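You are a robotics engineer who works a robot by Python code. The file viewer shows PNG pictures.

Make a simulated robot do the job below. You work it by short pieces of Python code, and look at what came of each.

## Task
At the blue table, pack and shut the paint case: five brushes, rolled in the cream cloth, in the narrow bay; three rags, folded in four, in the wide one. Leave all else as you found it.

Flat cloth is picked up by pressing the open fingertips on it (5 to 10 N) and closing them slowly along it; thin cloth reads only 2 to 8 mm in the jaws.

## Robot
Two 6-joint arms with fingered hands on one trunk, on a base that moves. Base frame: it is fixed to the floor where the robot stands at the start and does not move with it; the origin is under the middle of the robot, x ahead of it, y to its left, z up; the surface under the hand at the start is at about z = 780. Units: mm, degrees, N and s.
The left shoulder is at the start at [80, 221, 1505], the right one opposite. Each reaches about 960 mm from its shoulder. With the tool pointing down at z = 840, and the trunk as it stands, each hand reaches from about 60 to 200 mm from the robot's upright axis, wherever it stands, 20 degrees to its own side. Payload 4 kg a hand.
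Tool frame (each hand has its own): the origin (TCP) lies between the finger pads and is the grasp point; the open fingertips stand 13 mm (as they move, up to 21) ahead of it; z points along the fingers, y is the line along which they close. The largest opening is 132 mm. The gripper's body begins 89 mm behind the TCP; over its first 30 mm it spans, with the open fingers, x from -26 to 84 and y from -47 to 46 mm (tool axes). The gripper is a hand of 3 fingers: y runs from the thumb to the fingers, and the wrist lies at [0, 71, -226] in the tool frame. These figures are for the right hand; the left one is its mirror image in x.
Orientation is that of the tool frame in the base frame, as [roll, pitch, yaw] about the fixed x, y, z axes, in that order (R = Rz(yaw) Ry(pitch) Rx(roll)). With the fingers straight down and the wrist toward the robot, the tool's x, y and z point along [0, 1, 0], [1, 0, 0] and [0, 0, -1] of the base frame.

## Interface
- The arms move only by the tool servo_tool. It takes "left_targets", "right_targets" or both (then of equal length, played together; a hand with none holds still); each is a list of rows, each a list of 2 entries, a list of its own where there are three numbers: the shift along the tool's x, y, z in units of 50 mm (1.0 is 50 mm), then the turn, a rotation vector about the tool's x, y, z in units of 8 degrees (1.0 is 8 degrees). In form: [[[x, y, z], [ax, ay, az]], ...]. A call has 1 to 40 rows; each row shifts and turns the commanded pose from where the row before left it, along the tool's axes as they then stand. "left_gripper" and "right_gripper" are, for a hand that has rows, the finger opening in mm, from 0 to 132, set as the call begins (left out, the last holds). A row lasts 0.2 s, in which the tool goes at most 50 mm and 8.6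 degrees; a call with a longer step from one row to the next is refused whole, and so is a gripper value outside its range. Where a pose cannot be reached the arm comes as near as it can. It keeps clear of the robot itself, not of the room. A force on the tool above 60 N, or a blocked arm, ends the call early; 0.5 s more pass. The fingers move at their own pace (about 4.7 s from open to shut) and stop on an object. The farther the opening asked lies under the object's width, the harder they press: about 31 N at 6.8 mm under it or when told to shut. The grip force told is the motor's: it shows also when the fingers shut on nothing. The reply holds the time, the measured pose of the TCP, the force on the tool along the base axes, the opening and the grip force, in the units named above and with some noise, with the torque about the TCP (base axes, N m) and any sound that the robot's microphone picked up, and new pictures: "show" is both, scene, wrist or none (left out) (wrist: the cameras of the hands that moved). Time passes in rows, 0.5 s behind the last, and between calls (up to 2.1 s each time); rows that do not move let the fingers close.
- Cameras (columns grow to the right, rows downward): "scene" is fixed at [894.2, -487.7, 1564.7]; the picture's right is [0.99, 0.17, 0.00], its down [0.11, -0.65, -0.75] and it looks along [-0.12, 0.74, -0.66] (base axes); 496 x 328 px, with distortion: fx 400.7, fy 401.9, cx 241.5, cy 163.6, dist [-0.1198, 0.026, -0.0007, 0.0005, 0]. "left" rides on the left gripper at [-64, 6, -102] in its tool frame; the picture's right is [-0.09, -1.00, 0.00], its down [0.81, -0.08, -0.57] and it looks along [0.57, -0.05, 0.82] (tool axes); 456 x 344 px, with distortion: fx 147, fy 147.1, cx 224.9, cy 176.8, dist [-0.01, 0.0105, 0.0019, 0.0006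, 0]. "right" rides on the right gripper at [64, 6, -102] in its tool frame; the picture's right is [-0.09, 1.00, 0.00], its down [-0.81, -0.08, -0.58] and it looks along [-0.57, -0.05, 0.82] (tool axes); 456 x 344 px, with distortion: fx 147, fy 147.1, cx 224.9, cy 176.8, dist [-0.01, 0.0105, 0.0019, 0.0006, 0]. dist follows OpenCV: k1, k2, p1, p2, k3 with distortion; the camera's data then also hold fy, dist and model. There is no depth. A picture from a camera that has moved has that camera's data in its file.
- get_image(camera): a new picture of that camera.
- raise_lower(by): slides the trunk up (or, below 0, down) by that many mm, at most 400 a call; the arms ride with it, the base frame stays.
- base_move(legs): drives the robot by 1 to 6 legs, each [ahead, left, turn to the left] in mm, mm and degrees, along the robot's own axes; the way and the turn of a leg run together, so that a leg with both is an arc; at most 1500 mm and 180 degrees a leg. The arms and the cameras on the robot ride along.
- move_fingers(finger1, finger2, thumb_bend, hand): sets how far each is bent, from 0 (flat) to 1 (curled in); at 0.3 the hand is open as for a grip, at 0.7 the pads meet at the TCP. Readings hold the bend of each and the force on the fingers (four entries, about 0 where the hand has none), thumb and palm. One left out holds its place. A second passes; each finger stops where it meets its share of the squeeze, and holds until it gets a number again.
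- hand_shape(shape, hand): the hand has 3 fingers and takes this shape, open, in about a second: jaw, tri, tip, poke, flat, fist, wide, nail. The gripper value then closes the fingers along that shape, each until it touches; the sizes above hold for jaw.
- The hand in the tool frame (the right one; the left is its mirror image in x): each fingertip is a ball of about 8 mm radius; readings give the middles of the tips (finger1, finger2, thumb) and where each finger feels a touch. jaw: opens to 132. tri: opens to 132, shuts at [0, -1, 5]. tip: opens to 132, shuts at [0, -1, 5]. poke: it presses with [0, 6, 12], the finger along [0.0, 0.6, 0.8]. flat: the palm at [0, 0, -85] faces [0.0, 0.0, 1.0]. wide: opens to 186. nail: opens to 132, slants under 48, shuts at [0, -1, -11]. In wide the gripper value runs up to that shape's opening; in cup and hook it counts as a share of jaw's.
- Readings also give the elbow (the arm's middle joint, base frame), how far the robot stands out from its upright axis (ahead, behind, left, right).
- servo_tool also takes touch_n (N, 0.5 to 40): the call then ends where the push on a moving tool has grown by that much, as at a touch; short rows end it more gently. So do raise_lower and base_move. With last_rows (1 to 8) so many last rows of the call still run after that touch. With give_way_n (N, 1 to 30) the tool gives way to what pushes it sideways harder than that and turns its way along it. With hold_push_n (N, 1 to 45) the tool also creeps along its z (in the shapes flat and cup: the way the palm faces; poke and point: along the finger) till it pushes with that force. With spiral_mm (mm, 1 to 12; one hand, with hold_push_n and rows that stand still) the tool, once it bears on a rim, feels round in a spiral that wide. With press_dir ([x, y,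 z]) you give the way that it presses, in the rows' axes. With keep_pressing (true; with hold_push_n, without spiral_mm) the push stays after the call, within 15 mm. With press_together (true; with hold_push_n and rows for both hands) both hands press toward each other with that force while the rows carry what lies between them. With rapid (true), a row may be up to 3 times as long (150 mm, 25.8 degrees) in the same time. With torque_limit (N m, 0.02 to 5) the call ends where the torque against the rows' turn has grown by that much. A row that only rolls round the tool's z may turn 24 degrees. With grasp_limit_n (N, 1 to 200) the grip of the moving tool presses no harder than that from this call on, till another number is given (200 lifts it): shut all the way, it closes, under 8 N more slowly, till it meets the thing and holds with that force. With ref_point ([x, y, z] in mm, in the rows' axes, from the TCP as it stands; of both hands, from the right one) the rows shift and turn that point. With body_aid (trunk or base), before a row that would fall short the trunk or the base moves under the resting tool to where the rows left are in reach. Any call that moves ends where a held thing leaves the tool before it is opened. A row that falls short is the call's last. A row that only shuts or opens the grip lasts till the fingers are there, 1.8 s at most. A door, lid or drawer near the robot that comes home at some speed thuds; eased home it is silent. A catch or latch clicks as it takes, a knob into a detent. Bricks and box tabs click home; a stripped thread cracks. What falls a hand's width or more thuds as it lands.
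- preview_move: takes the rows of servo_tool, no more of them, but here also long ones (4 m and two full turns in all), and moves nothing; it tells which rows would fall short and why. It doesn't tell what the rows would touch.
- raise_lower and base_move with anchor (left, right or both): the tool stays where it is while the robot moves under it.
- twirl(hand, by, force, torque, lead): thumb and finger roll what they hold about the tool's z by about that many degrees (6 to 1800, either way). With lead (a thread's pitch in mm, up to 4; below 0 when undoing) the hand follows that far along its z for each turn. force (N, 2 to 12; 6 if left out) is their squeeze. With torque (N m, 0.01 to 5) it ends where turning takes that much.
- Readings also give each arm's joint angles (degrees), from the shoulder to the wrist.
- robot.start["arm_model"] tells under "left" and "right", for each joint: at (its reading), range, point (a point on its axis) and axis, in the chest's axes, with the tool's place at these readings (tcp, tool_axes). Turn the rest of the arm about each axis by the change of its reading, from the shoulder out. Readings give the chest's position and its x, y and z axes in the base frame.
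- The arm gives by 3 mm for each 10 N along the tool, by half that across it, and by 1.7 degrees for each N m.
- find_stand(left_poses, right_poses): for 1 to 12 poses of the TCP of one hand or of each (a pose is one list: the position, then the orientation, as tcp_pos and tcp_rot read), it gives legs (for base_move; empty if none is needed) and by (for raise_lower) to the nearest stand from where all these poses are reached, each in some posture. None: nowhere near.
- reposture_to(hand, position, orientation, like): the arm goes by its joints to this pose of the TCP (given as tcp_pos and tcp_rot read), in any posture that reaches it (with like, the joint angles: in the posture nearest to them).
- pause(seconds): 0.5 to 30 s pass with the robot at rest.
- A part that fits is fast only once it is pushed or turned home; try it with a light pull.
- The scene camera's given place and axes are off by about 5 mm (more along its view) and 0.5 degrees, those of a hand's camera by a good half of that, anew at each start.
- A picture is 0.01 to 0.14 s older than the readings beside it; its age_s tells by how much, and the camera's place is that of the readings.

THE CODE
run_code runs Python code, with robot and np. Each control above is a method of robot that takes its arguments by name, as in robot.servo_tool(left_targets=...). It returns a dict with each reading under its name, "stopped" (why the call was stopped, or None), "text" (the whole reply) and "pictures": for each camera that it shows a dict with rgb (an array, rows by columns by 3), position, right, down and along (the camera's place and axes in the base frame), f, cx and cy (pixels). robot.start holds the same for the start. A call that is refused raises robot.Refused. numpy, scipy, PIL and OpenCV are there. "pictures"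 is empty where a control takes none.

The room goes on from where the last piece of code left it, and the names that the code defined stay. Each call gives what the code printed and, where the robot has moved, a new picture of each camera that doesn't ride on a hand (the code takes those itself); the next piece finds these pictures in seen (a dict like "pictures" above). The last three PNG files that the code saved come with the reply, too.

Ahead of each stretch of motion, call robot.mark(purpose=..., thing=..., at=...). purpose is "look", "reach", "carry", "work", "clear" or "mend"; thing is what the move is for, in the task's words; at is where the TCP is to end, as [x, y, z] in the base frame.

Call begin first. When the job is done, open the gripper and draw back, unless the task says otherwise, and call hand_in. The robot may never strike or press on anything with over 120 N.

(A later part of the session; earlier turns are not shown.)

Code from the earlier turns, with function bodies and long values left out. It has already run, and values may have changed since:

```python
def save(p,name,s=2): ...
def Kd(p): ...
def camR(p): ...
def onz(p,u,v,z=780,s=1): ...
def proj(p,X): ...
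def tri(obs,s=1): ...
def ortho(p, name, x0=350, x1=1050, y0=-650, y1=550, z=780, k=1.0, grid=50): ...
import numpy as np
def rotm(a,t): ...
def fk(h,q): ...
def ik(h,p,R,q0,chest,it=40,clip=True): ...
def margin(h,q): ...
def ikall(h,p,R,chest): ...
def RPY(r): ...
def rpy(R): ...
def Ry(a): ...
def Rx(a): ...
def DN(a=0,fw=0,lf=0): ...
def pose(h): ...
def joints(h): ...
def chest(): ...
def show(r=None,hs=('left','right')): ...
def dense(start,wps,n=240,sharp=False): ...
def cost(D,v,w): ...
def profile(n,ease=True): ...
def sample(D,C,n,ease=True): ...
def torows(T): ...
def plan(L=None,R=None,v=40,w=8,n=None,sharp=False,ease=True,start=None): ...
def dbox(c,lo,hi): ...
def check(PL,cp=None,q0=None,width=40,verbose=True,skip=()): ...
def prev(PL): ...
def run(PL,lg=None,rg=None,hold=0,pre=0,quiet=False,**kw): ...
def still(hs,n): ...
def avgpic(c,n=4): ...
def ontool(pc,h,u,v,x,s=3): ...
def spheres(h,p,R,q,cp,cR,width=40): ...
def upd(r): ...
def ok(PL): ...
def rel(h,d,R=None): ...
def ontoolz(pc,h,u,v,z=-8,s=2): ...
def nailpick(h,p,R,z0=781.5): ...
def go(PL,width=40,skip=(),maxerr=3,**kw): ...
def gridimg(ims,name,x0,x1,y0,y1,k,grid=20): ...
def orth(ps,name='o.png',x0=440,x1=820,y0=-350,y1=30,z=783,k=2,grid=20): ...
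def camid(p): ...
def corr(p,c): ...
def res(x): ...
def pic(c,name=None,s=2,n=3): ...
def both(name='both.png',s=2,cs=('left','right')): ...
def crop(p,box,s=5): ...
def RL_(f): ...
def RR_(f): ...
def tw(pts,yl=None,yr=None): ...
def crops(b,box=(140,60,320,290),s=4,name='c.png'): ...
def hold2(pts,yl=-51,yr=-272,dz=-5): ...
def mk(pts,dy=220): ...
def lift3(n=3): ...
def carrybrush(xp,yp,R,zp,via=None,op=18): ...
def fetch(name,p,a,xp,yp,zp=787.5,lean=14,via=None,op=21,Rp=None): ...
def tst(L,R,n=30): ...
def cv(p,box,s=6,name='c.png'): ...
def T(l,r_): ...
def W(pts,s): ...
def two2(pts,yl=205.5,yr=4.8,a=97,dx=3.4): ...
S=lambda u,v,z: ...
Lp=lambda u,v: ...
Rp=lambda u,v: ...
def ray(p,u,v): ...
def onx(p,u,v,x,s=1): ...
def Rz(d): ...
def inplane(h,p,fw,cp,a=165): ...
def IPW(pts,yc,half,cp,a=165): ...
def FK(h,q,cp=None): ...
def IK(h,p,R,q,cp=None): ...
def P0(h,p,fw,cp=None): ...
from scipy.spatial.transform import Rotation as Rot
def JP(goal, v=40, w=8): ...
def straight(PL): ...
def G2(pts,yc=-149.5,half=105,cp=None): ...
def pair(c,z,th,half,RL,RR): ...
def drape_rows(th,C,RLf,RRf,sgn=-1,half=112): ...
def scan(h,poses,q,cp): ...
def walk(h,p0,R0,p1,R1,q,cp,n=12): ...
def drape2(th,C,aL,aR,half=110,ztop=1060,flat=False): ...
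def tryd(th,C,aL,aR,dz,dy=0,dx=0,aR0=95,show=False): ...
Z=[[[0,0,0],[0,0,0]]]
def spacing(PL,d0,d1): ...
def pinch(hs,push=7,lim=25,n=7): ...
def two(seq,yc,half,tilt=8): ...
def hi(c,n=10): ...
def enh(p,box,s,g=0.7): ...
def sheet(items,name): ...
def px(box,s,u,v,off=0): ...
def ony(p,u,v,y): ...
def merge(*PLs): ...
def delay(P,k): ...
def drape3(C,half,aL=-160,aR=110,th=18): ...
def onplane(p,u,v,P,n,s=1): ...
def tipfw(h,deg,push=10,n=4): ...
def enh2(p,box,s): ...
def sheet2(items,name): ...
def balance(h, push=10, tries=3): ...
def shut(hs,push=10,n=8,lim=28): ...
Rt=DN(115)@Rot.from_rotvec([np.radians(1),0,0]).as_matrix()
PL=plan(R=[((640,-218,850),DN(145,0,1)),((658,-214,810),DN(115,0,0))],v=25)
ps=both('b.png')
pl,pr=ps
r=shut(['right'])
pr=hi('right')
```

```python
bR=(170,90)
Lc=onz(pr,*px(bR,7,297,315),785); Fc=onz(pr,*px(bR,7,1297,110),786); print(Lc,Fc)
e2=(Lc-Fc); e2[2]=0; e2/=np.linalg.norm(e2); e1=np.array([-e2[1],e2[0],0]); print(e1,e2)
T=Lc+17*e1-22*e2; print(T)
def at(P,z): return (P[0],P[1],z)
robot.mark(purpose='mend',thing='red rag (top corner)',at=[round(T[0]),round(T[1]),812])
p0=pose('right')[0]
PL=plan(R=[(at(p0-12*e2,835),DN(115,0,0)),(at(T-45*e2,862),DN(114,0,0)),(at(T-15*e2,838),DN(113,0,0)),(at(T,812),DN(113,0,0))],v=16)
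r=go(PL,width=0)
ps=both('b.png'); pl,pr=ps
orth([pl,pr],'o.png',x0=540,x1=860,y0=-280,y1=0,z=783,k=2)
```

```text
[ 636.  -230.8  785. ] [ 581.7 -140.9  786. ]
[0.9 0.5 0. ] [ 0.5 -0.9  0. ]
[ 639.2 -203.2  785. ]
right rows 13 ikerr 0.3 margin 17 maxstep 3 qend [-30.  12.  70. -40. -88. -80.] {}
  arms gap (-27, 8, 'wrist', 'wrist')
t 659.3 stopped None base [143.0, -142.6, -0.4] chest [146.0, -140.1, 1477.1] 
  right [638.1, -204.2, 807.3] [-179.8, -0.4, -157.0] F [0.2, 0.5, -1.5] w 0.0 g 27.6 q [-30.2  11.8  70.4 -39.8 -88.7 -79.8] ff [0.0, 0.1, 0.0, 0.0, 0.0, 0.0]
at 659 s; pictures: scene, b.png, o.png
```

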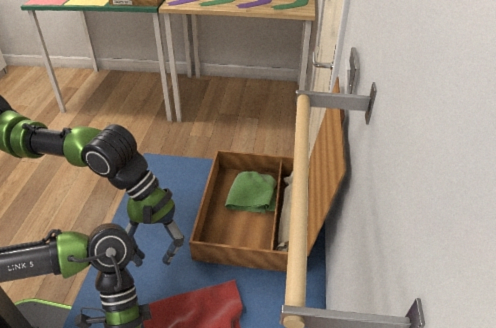

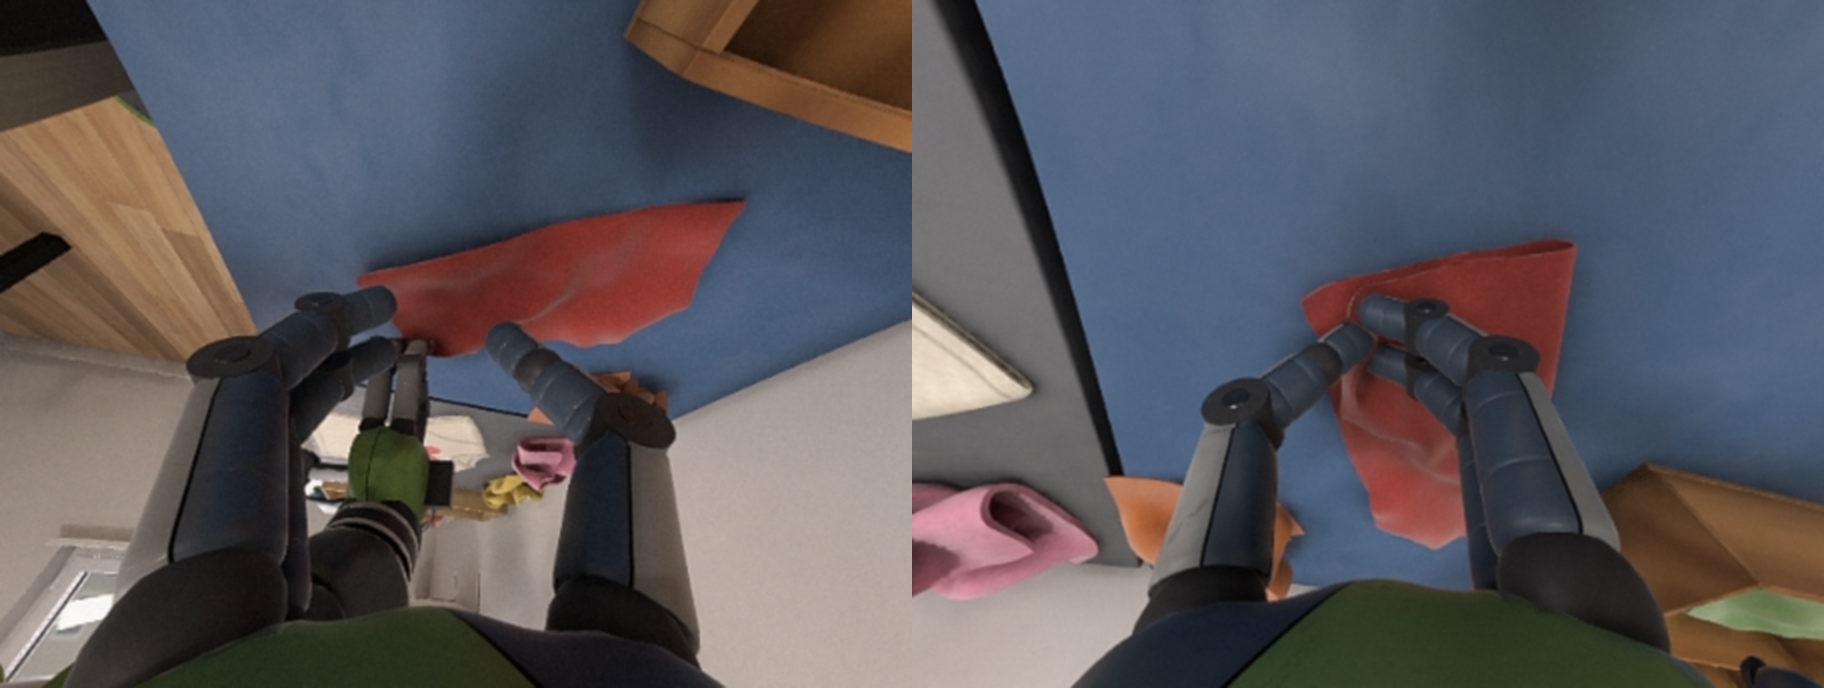

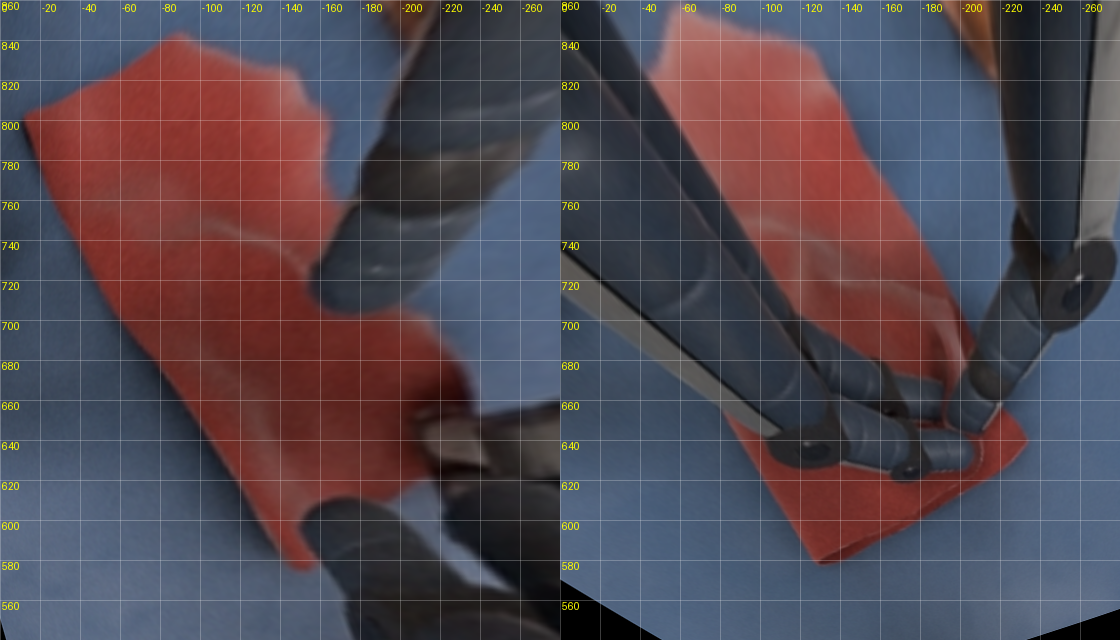

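```python
robot.mark(purpose='reach',thing='red rag (to slide it)',at=[666,-150,830])
PR=delay(plan(R=[((639,-206,845),DN(114,0,2)),((575,-275,875),DN(150,8,14)),((520,-300,875),DN(168,14,16))],v=30),4)
PLl=delay(plan(L=[((660,-120,875),DN(-158,0,-8)),((666,-150,835),DN(-151,0,0))],v=16),8)
r=go(merge(PLl,PR),width=30,rg=34,lg=26)
ps=both('b.png'); pl,pr=ps
orth([pl,pr],'o.png',x0=420,x1=860,y0=-280,y1=0,z=783,k=2)
```

```text
left rows 18 ikerr 0.2 margin 21 maxstep 6 qend [ -34.   14.   72.  -38.  -70. -108.] {}
right rows 18 ikerr 0.2 margin 23 maxstep 9 qend [  -7.  -31.  117.   -6.  -33. -149.] {}
  arms gap (9, 4, 'palm', 'wrist')
t 664.0 stopped None base [143.0, -142.6, -0.4] chest [145.0, -141.7, 1477.1] 
  left [666.0, -150.9, 835.3] [180.0, 0.1, -61.0] F [0.4, 0.2, 0.7] w 25.8 g 0.0 q [ -34.7   13.3   73.1  -37.8  -70.7 -108.3] ff [0.1, 0.0, 0.1, 0.0, 0.1, 0.1]
  right [520.2, -301.0, 874.1] [-169.5, 18.9, -102.0] F [1.7, 0.4, -0.9] w 36.5 g 0.0 q [  -6.2  -31.3  116.8   -4.4  -32.6 -150.6] ff [0.1, 0.0, 0.1, 0.0, 0.0, 0.0]
at 664 s; pictures: scene, b.png, o.png
```

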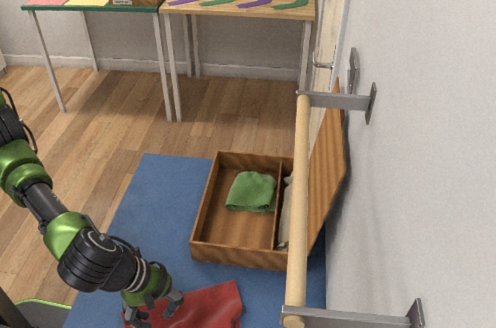

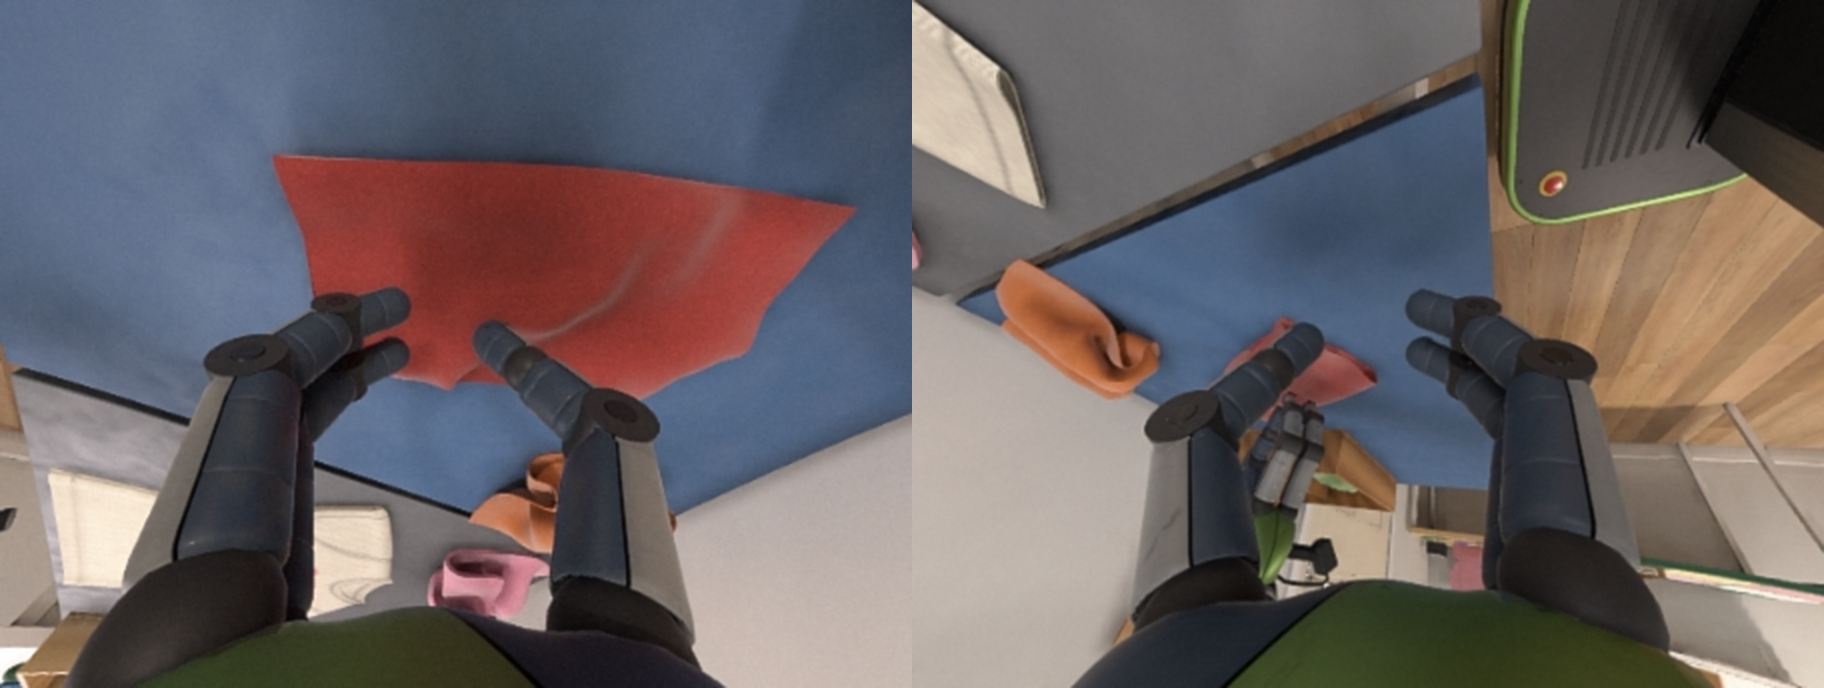

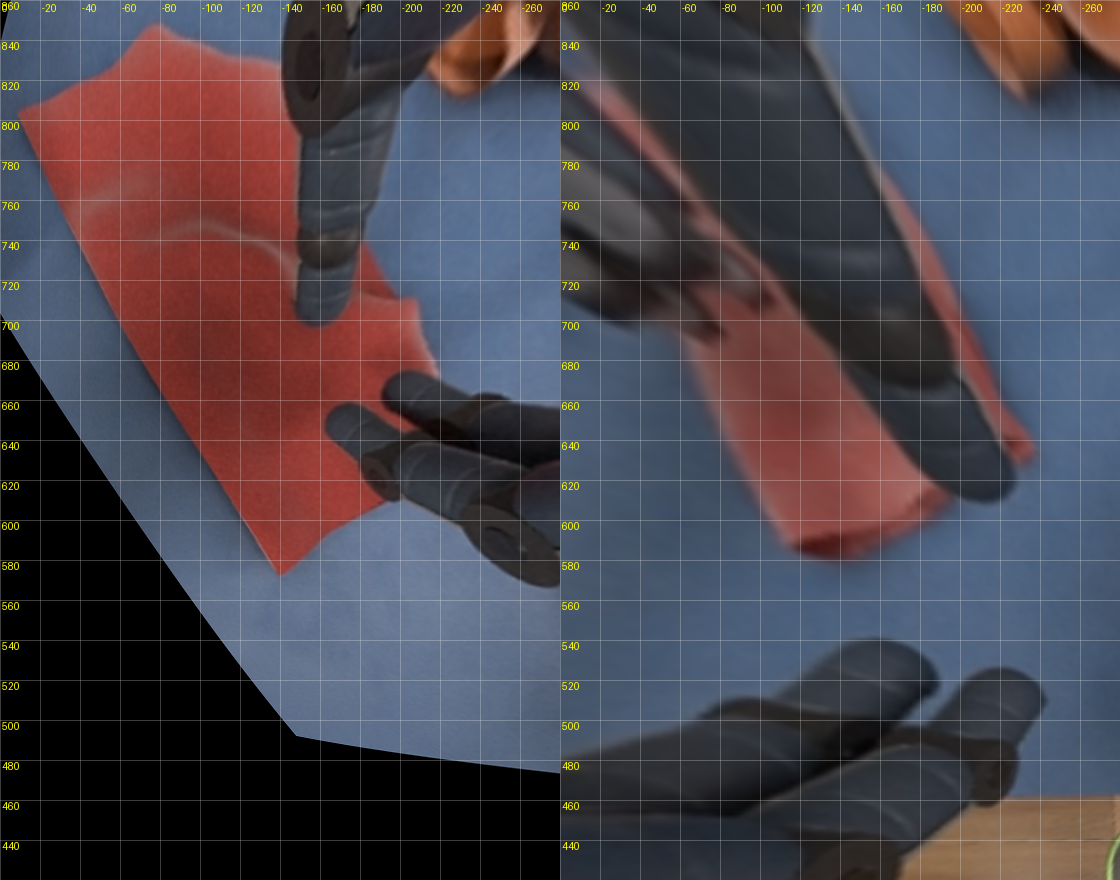

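```python
robot.mark(purpose='work',thing='red rag (slide to the edge)',at=[493,-143,795])
r=go(plan(L=[((665,-151,805),DN(-151,0,0)),((665,-151,792),DN(-151,0,0))],v=14),width=26,touch_n=3,quiet=True)
p0=pose('left')[0]; z=p0[2]
PL=plan(L=[((580,-150,z),DN(-170,0,0)),((493,-146,z),DN(-179,0,0))],v=14)
r=go(PL,width=26,hold_push_n=6,pre=1)
ps=both('b.png'); pl,pr=ps
orth([pl,pr],'o.png',x0=380,x1=720,y0=-280,y1=-20,z=783,k=2)
```

```text
left rows 5 ikerr 0.3 margin 46 maxstep 3 qend [ -34.   16.   62.  -40.  -64. -103.] {}
left rows 15 ikerr 0.3 margin 51 maxstep 3 qend [ -48.  -11.   93.  -34.  -59. -119.] {}
t 670.4 stopped None base [143.0, -142.6, -0.4] chest [143.9, -141.1, 1477.1] 
  left [493.7, -146.7, 795.7] [179.9, 0.0, -89.0] F [1.9, 0.8, 6.1] w 26.1 g 0.0 q [ -48.6  -10.8   93.6  -34.7  -59.6 -118.3] ff [0.0, 0.0, 0.0, 0.0, 0.0, 0.0]
at 671 s; pictures: scene, b.png, o.png
```

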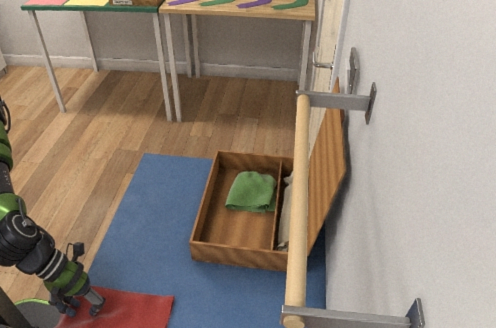

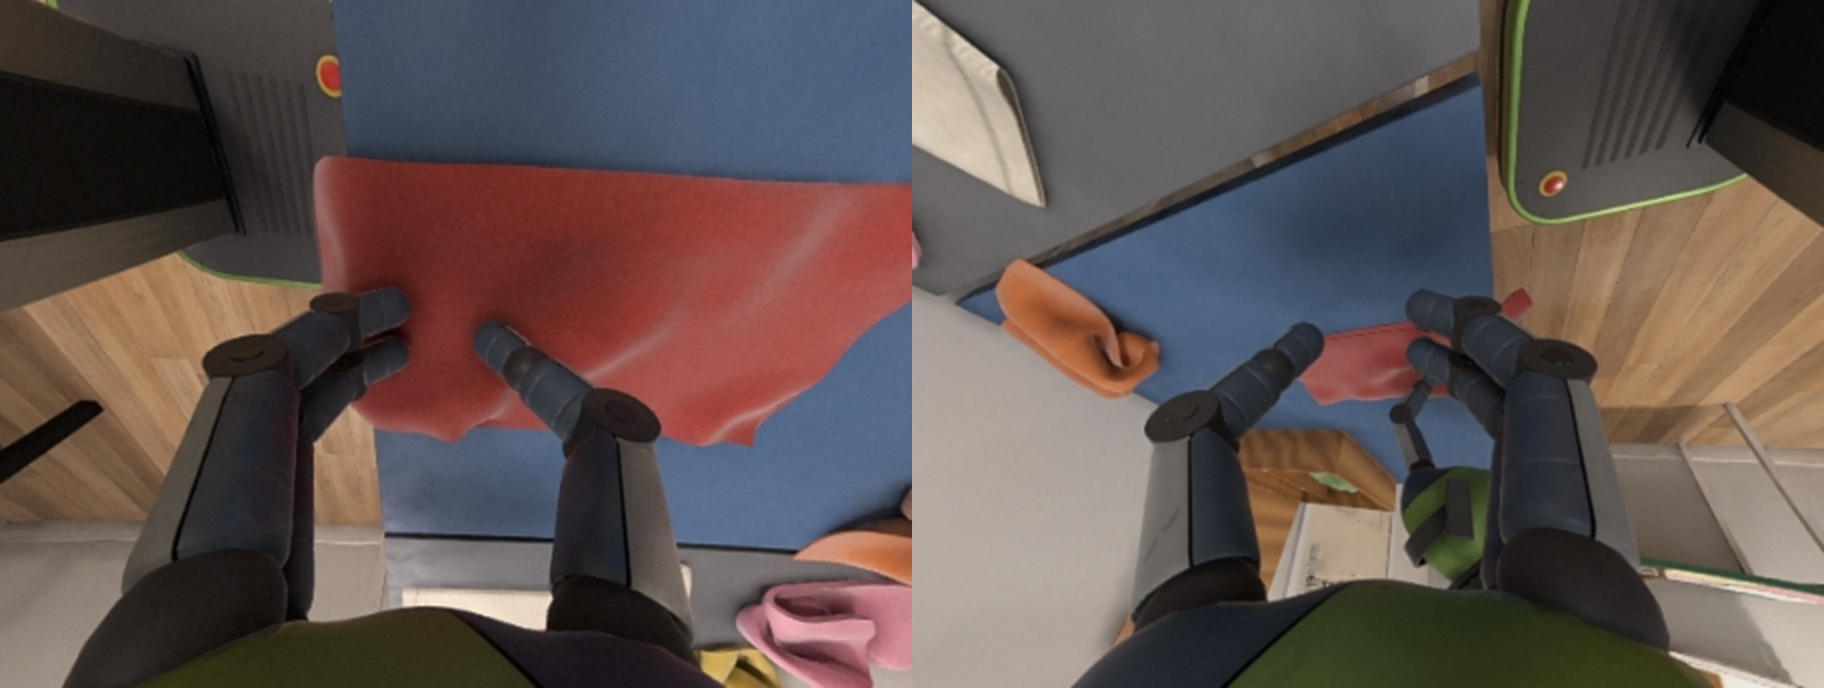

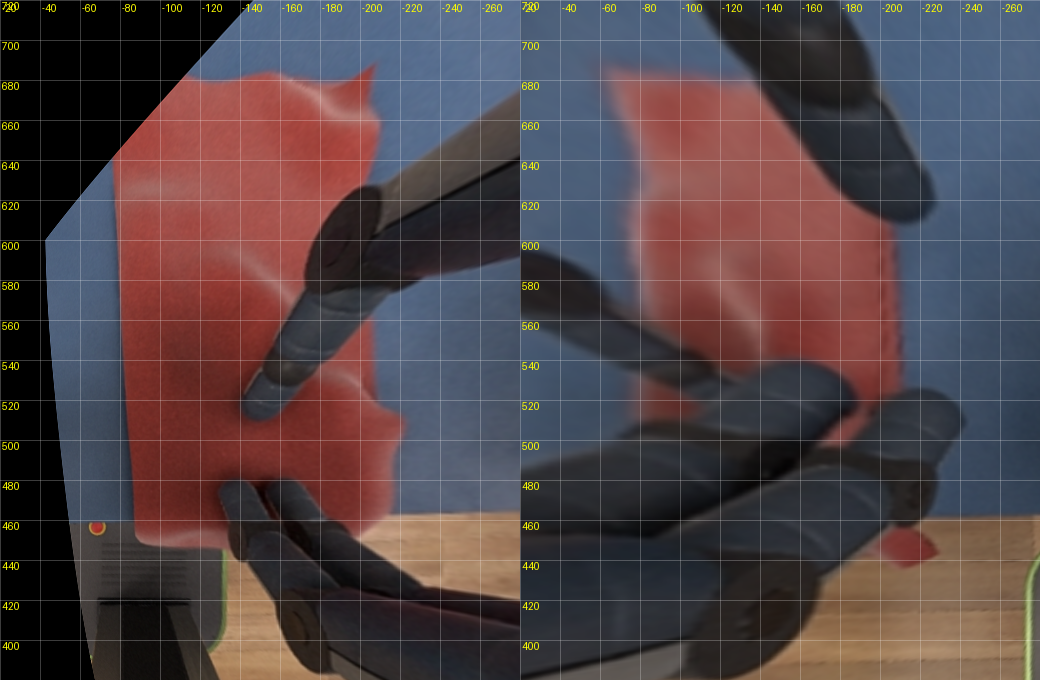

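```python
robot.mark(purpose='reach',thing='red rag (overhanging end)',at=[422,-103,772])
PL=plan(L=[((492,-140,830),DN(-179,3,-2)),((440,-105,835),DN(-180,30,-7)),((420,-103,775),DN(-180,58,-7))],
        R=[((480,-260,865),DN(175,20,12)),((435,-205,835),DN(180,35,8)),((422,-194,775),DN(180,58,7))],v=22,w=6)
check(PL,width=56); print(ok(PL))
for h in PL:
    q=joints(h)
    for p,R in PL[h]: q,e=IK(h,p,R,q)
    print(q.round())
```

```text
left rows 13 ikerr 0.1 margin 8 maxstep 12 qend [ -99.  -12.   57.  -88. -103.  -38.] {}
right rows 13 ikerr 0.2 margin 8 maxstep 19 qend [ -99.  -13.   58.  -88. -103.  -38.] {}
  arms gap (-46, 13, 'wrist', 'wrist')
True
[ -99.  -12.   57.  -88. -103.  -38.]
[ -99.  -13.   58.  -88. -103.  -38.]
at 671 s; pictures: scene
```

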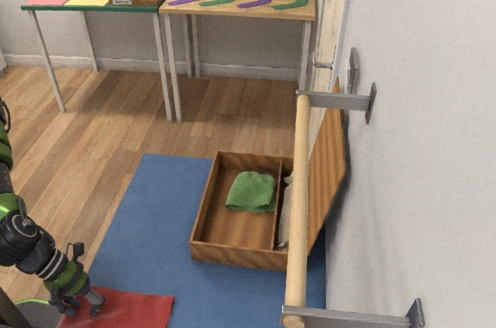

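```python
r=go(PL,width=56,lg=56,rg=56)
ps=both('b.png'); pl,pr=ps
```

```text
left rows 13 ikerr 0.1 margin 8 maxstep 12 qend [ -99.  -12.   57.  -88. -103.  -38.] {}
right rows 13 ikerr 0.2 margin 8 maxstep 19 qend [ -99.  -13.   58.  -88. -103.  -38.] {}
  arms gap (-46, 13, 'wrist', 'wrist')
t 674.5 stopped None base [143.0, -142.6, -0.4] chest [143.8, -140.7, 1477.1] 
  left [419.0, -102.1, 772.3] [-121.8, -7.2, -90.2] F [0.2, -1.8, -1.2] w 56.8 g 0.0 q [-101.   -11.    55.4  -87.1 -104.3  -37.6] ff [0.0, 0.0, 0.0, 0.1, 0.0, 0.0]
  right [421.8, -194.3, 774.6] [-122.2, 6.8, -89.8] F [2.8, 0.5, -1.3] w 55.7 g 0.1 q [-100.7  -13.7   58.5  -87.7 -103.4  -38.4] ff [0.1, 0.0, 0.0, 0.1, 0.0, 0.1]
at 675 s; pictures: scene, b.png
```

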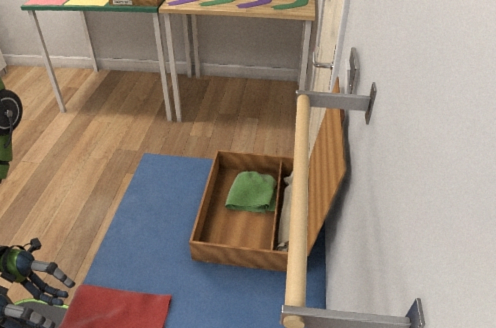

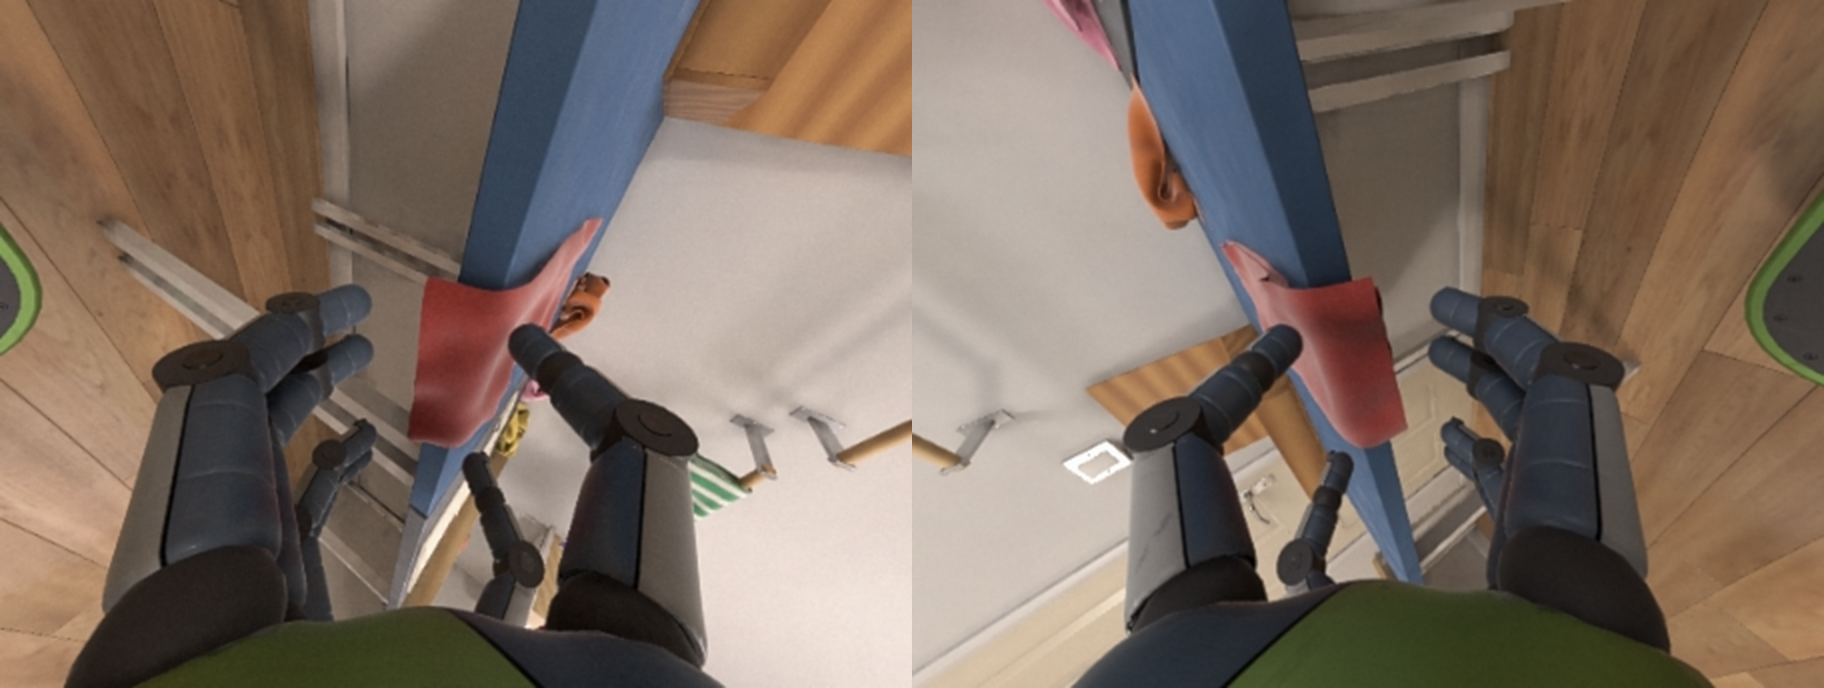

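```python
pl=hi('left'); pr=hi('right')
print('fold corner',tri([(pl,428,277),(pr,1406-912,427)],2))
print('free corner',tri([(pl,408,438),(pr,1374-912,278)],2))
for nm,p,u,v in [('L top',pl,505,289),('L bot',pl,460,283),('L top2',pl,590,2),('L bot2',pl,521,2),('R top',pr,1308-912,286),('R bot',pr,1351-912,281),('R top2',pr,1185-912,2),('R bot2',pr,1287-912,2)]:
    print(nm,onplane(p,u,v,[460,-140,780],np.array([1,0.0297,0]),2).round(1))
sheet([(pl,(165,120,295,240),7,0.6),(pr,(155,110,285,235),7,0.6)],'c.png')
```

```text
fold corner (array([442.7, -89. , 747.7]), [0.1, 0.1])
free corner (array([ 441.1, -207.6,  753.6]), [0.0, 0.0])
L top [458.4 -86.2 779.6]
L bot [458.6 -93.  756.7]
L top2 [455.8   0.1 776.3]
L bot2 [455.9  -1.  756. ]
R top [ 462.  -207.6  778.5]
R bot [ 461.8 -200.7  755.5]
R top2 [ 464.7 -299.4  785.8]
R bot2 [ 464.7 -298.2  754.3]
at 675 s; pictures: c.png
```

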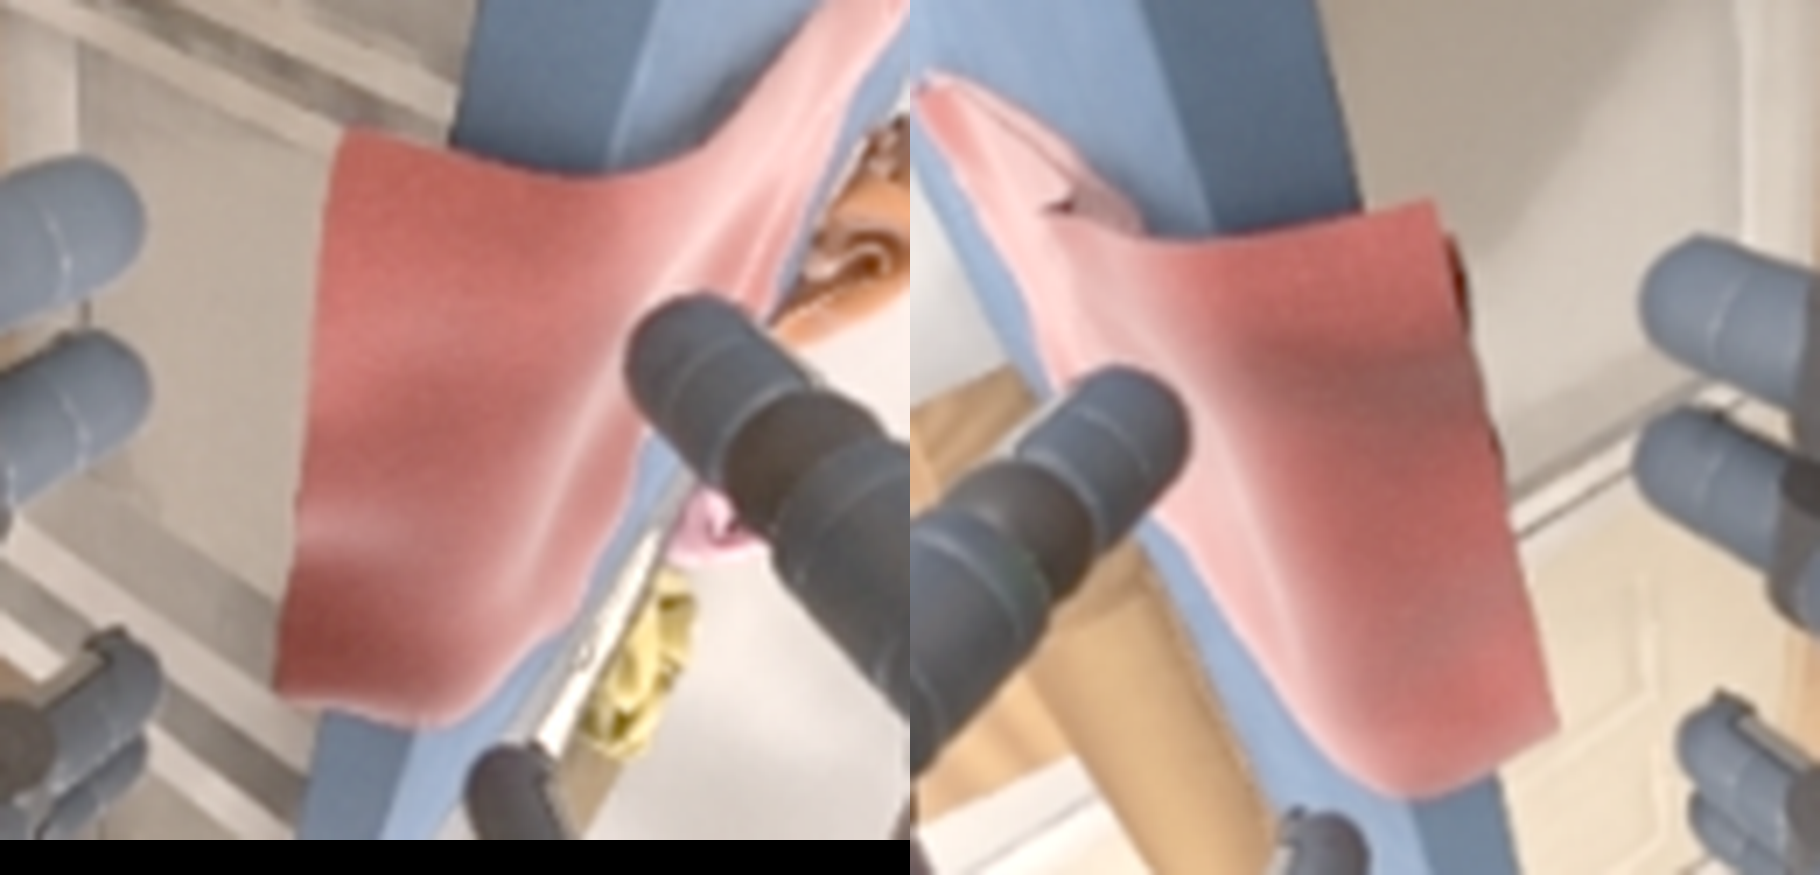

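```python
robot.mark(purpose='reach',thing='red rag (overhanging end)',at=[461,-104,808])
def sc(seq,yl=-104,yr=-193,fw=58):
    return [((x,yl,z),DN(-180,fw,-7)) for x,z in seq],[((x+3,yr,z),DN(180,fw,7)) for x,z in seq]
L,R=sc([(442,769),(466,769),(464,783),(462,797),(460,806)])
PL=plan(L=L,R=R,v=9,sharp=True)
r=go(PL,width=56)
pl=hi('left'); pr=hi('right')
sheet([(pl,(145,120,295,240),6,0.6),(pr,(155,110,305,235),6,0.6)],'c.png')
```

```text
left rows 12 ikerr 0.3 margin 8 maxstep 3 qend [-86. -16.  68. -98. -93. -45.] {}
right rows 12 ikerr 0.3 margin 9 maxstep 3 qend [-85. -18.  69. -99. -91. -44.] {}
  arms gap (-48, 7, 'wrist', 'wrist')
t 677.4 stopped None base [143.0, -142.6, -0.4] chest [143.9, -140.7, 1477.1] 
  left [459.6, -103.9, 806.2] [-122.1, -6.7, -89.8] F [0.5, -1.5, -0.9] w 56.8 g 0.1 q [-87.7 -16.1  68.1 -96.7 -94.3 -45.4] ff [0.0, 0.0, 0.0, 0.0, 0.0, 0.0]
  right [463.3, -192.9, 805.5] [-121.7, 6.9, -90.3] F [3.3, 0.1, -1.1] w 56.0 g 0.0 q [-86.2 -17.8  68.7 -98.2 -93.  -44. ] ff [0.0, 0.1, 0.0, 0.1, 0.0, 0.0]
at 677 s; pictures: scene, c.png
```

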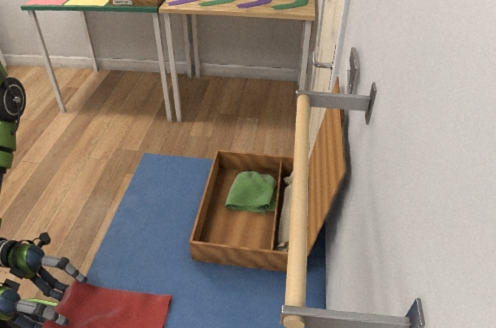

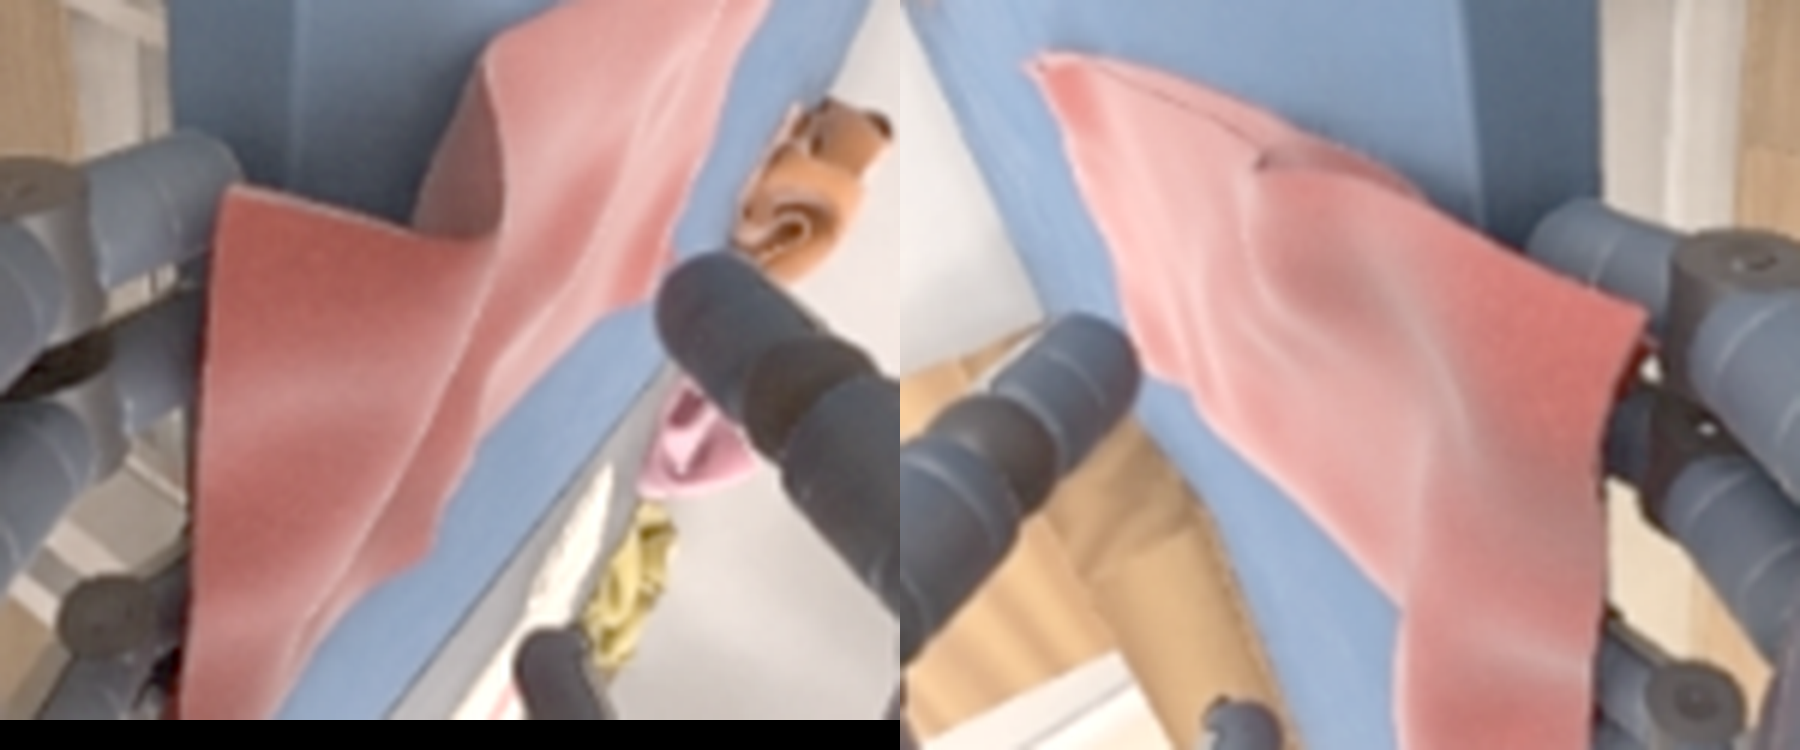

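```python
bL=(145,120); bR=(155,110)
print('fold corner',ony(pl,*px(bL,6,228,185),-90).round(1),'arch',ony(pl,*px(bL,6,500,230),-90).round(1),ony(pl,*px(bL,6,487,65),-88).round(1))
print('free corner',ony(pr,*px(bR,6,1648,315,900),-207).round(1),ony(pr,*px(bR,6,1400,190,900),-207).round(1))
for h in ('left','right'):
    p,R=pose(h); print(h,[(p+R@np.array(t)).round(1) for t in r[h+'_fingertips']])
```

```text
fold corner [444.7 -90.  780.6] arch [462.9 -90.  809. ] [504.2 -88.  780.9]
free corner [ 425.3 -207.   785.4] [ 471.7 -207.   784. ]
left [array([444.5, -96.1, 771.6]), array([ 443.9, -119.3,  773.5]), array([ 482.3, -100.5,  835.3])]
right [array([ 448.6, -200.7,  770.5]), array([ 448.9, -176.6,  774. ]), array([ 486.3, -197. ,  834.6])]
at 677 s; pictures: none, as the robot has not moved
```

```python
robot.mark(purpose='work',thing='red rag',at=[443,-104,789])
A0={h:pose(h) for h in ('left','right')}; G={'left':np.array([443,-104,790.]),'right':np.array([445,-194,787.])}
PL={h:[(A0[h][0]+(G[h]-A0[h][0])*min(max(i-1,0)/9,1),A0[h][1]) for i in range(13)] for h in A0}
r=go(PL,width=0,lg=0,rg=0,grasp_limit_n=25)
pl=hi('left'); pr=hi('right')
sheet([(pl,(145,120,295,240),6,0.6),(pr,(155,110,305,235),6,0.6)],'c.png')
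print(r['left_fingertips'],r['right_fingertips'])
```

```text
left rows 12 ikerr 0.1 margin 15 maxstep 1 qend [-92. -14.  63. -94. -98. -42.] {}
right rows 12 ikerr 0.0 margin 16 maxstep 1 qend [-91. -15.  62. -94. -97. -41.] {}
  arms gap (-47, 12, 'wrist', 'wrist')
t 683.2 stopped None base [143.0, -142.6, -0.4] chest [143.8, -140.7, 1477.1] 
  left [443.6, -104.4, 789.9] [-122.0, -6.7, -89.8] F [0.7, -2.6, 0.3] w 4.6 g 23.2 q [-92.9 -13.8  62.4 -93.2 -98.5 -42.3] ff [0.0, 0.0, 0.1, 0.0, 0.1, 0.1]
  right [444.6, -193.7, 787.8] [-121.6, 7.0, -90.3] F [2.9, 1.2, -1.4] w 5.5 g 22.4 q [-92.8 -15.4  62.7 -93.6 -98.4 -40.8] ff [0.0, 0.0, 0.0, 0.0, 0.0, 0.1]
[[-12.3, 18.5, 4.7], [12.2, 18.2, 3.9], [-0.2, 5.4, 0.9]] [[11.6, 18.0, 3.5], [-12.0, 19.1, 3.6], [-0.1, 5.4, -0.4]]
at 683 s; pictures: scene, c.png
```

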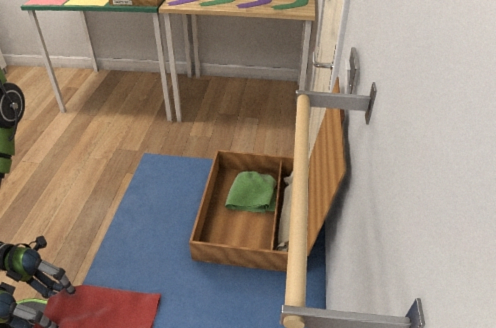

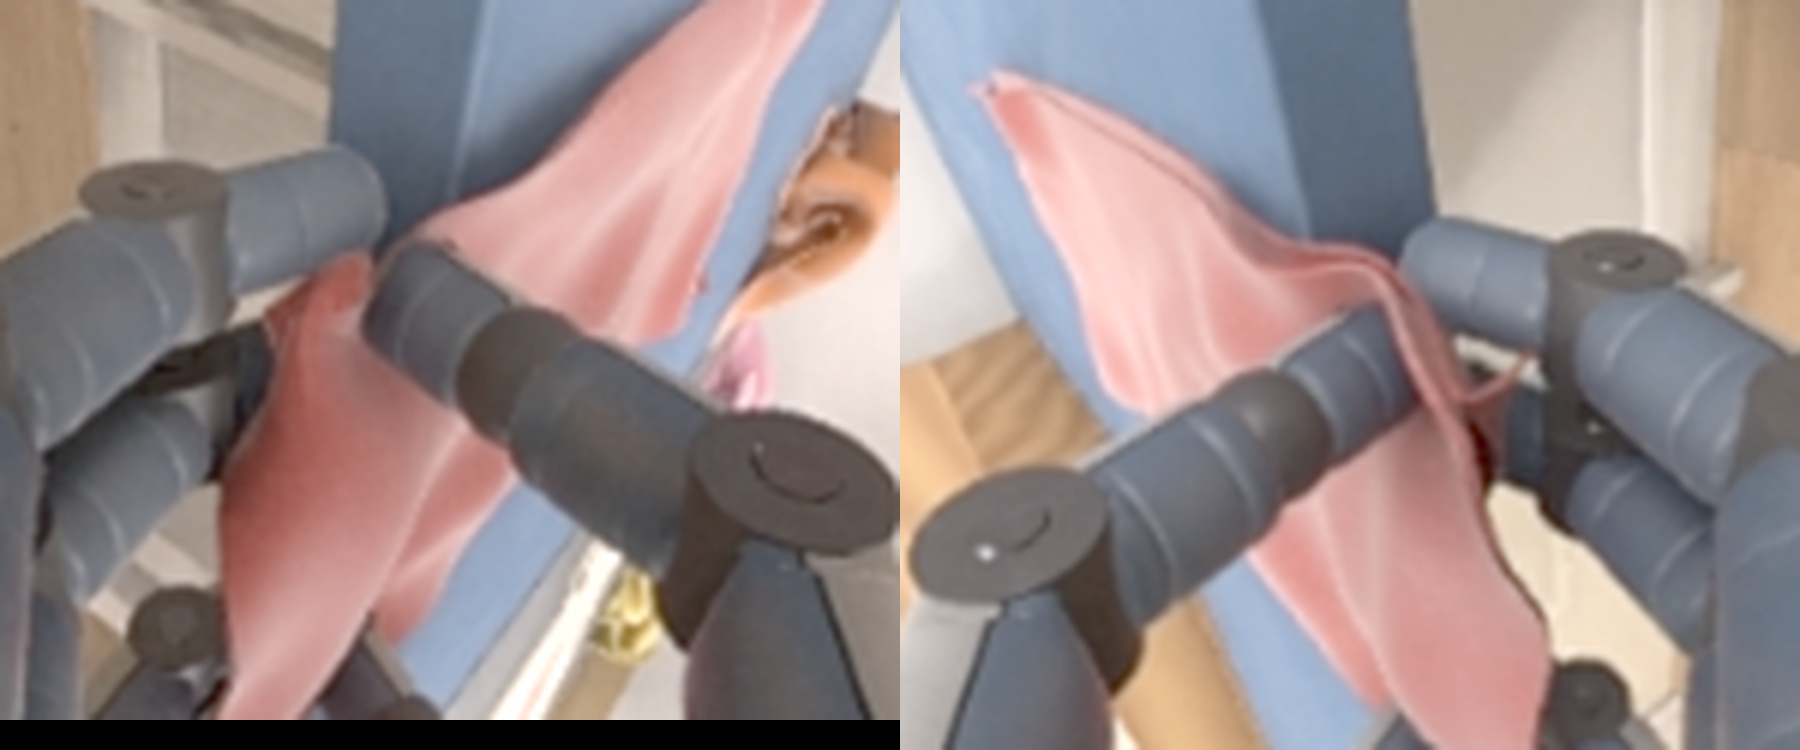

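```python
robot.mark(purpose='carry',thing='red rag',at=[745,-104,1112])
seq=[(452,830,52),(500,905,38),(580,1000,22),(680,1085,12),(745,1114,10)]
PL=plan(L=[((x,-105,z),DN(-179,fw,-7.5)) for x,z,fw in seq],R=[((x,-193,z),DN(179,fw,7.5)) for x,z,fw in seq],v=30)
r=go(PL,width=0)
ps=both('b.png'); pl,pr=ps; s=pic('scene'); cv(s,(110,150,290,328),5,'s.png')
```

```text
left rows 18 ikerr 0.2 margin 14 maxstep 13 qend [ -21.   19.  110.  -12.  -80. -158.] {}
right rows 18 ikerr 0.2 margin 12 maxstep 14 qend [ -19.   18.  111.  -10.  -80. -160.] {}
  arms gap (-48, 0, 'wrist', 'wrist')
t 687.3 stopped None base [143.0, -142.6, -0.4] chest [147.4, -140.7, 1477.1] 
  left [746.1, -103.6, 1114.4] [-170.2, -7.9, -89.0] F [0.2, -2.4, -0.1] w 4.9 g 25.0 q [ -20.7   18.1  112.1  -11.9  -81.  -157.9] ff [0.0, 0.1, 0.1, 0.0, 0.0, 0.0]
  right [747.5, -192.9, 1112.6] [-170.4, 8.0, -91.0] F [0.2, 3.0, -2.0] w 5.5 g 24.7 q [ -19.1   17.8  112.2  -10.2  -80.7 -159.5] ff [0.0, 0.1, 0.0, 0.0, 0.0, 0.1]
at 688 s; pictures: scene, b.png, s.png
```

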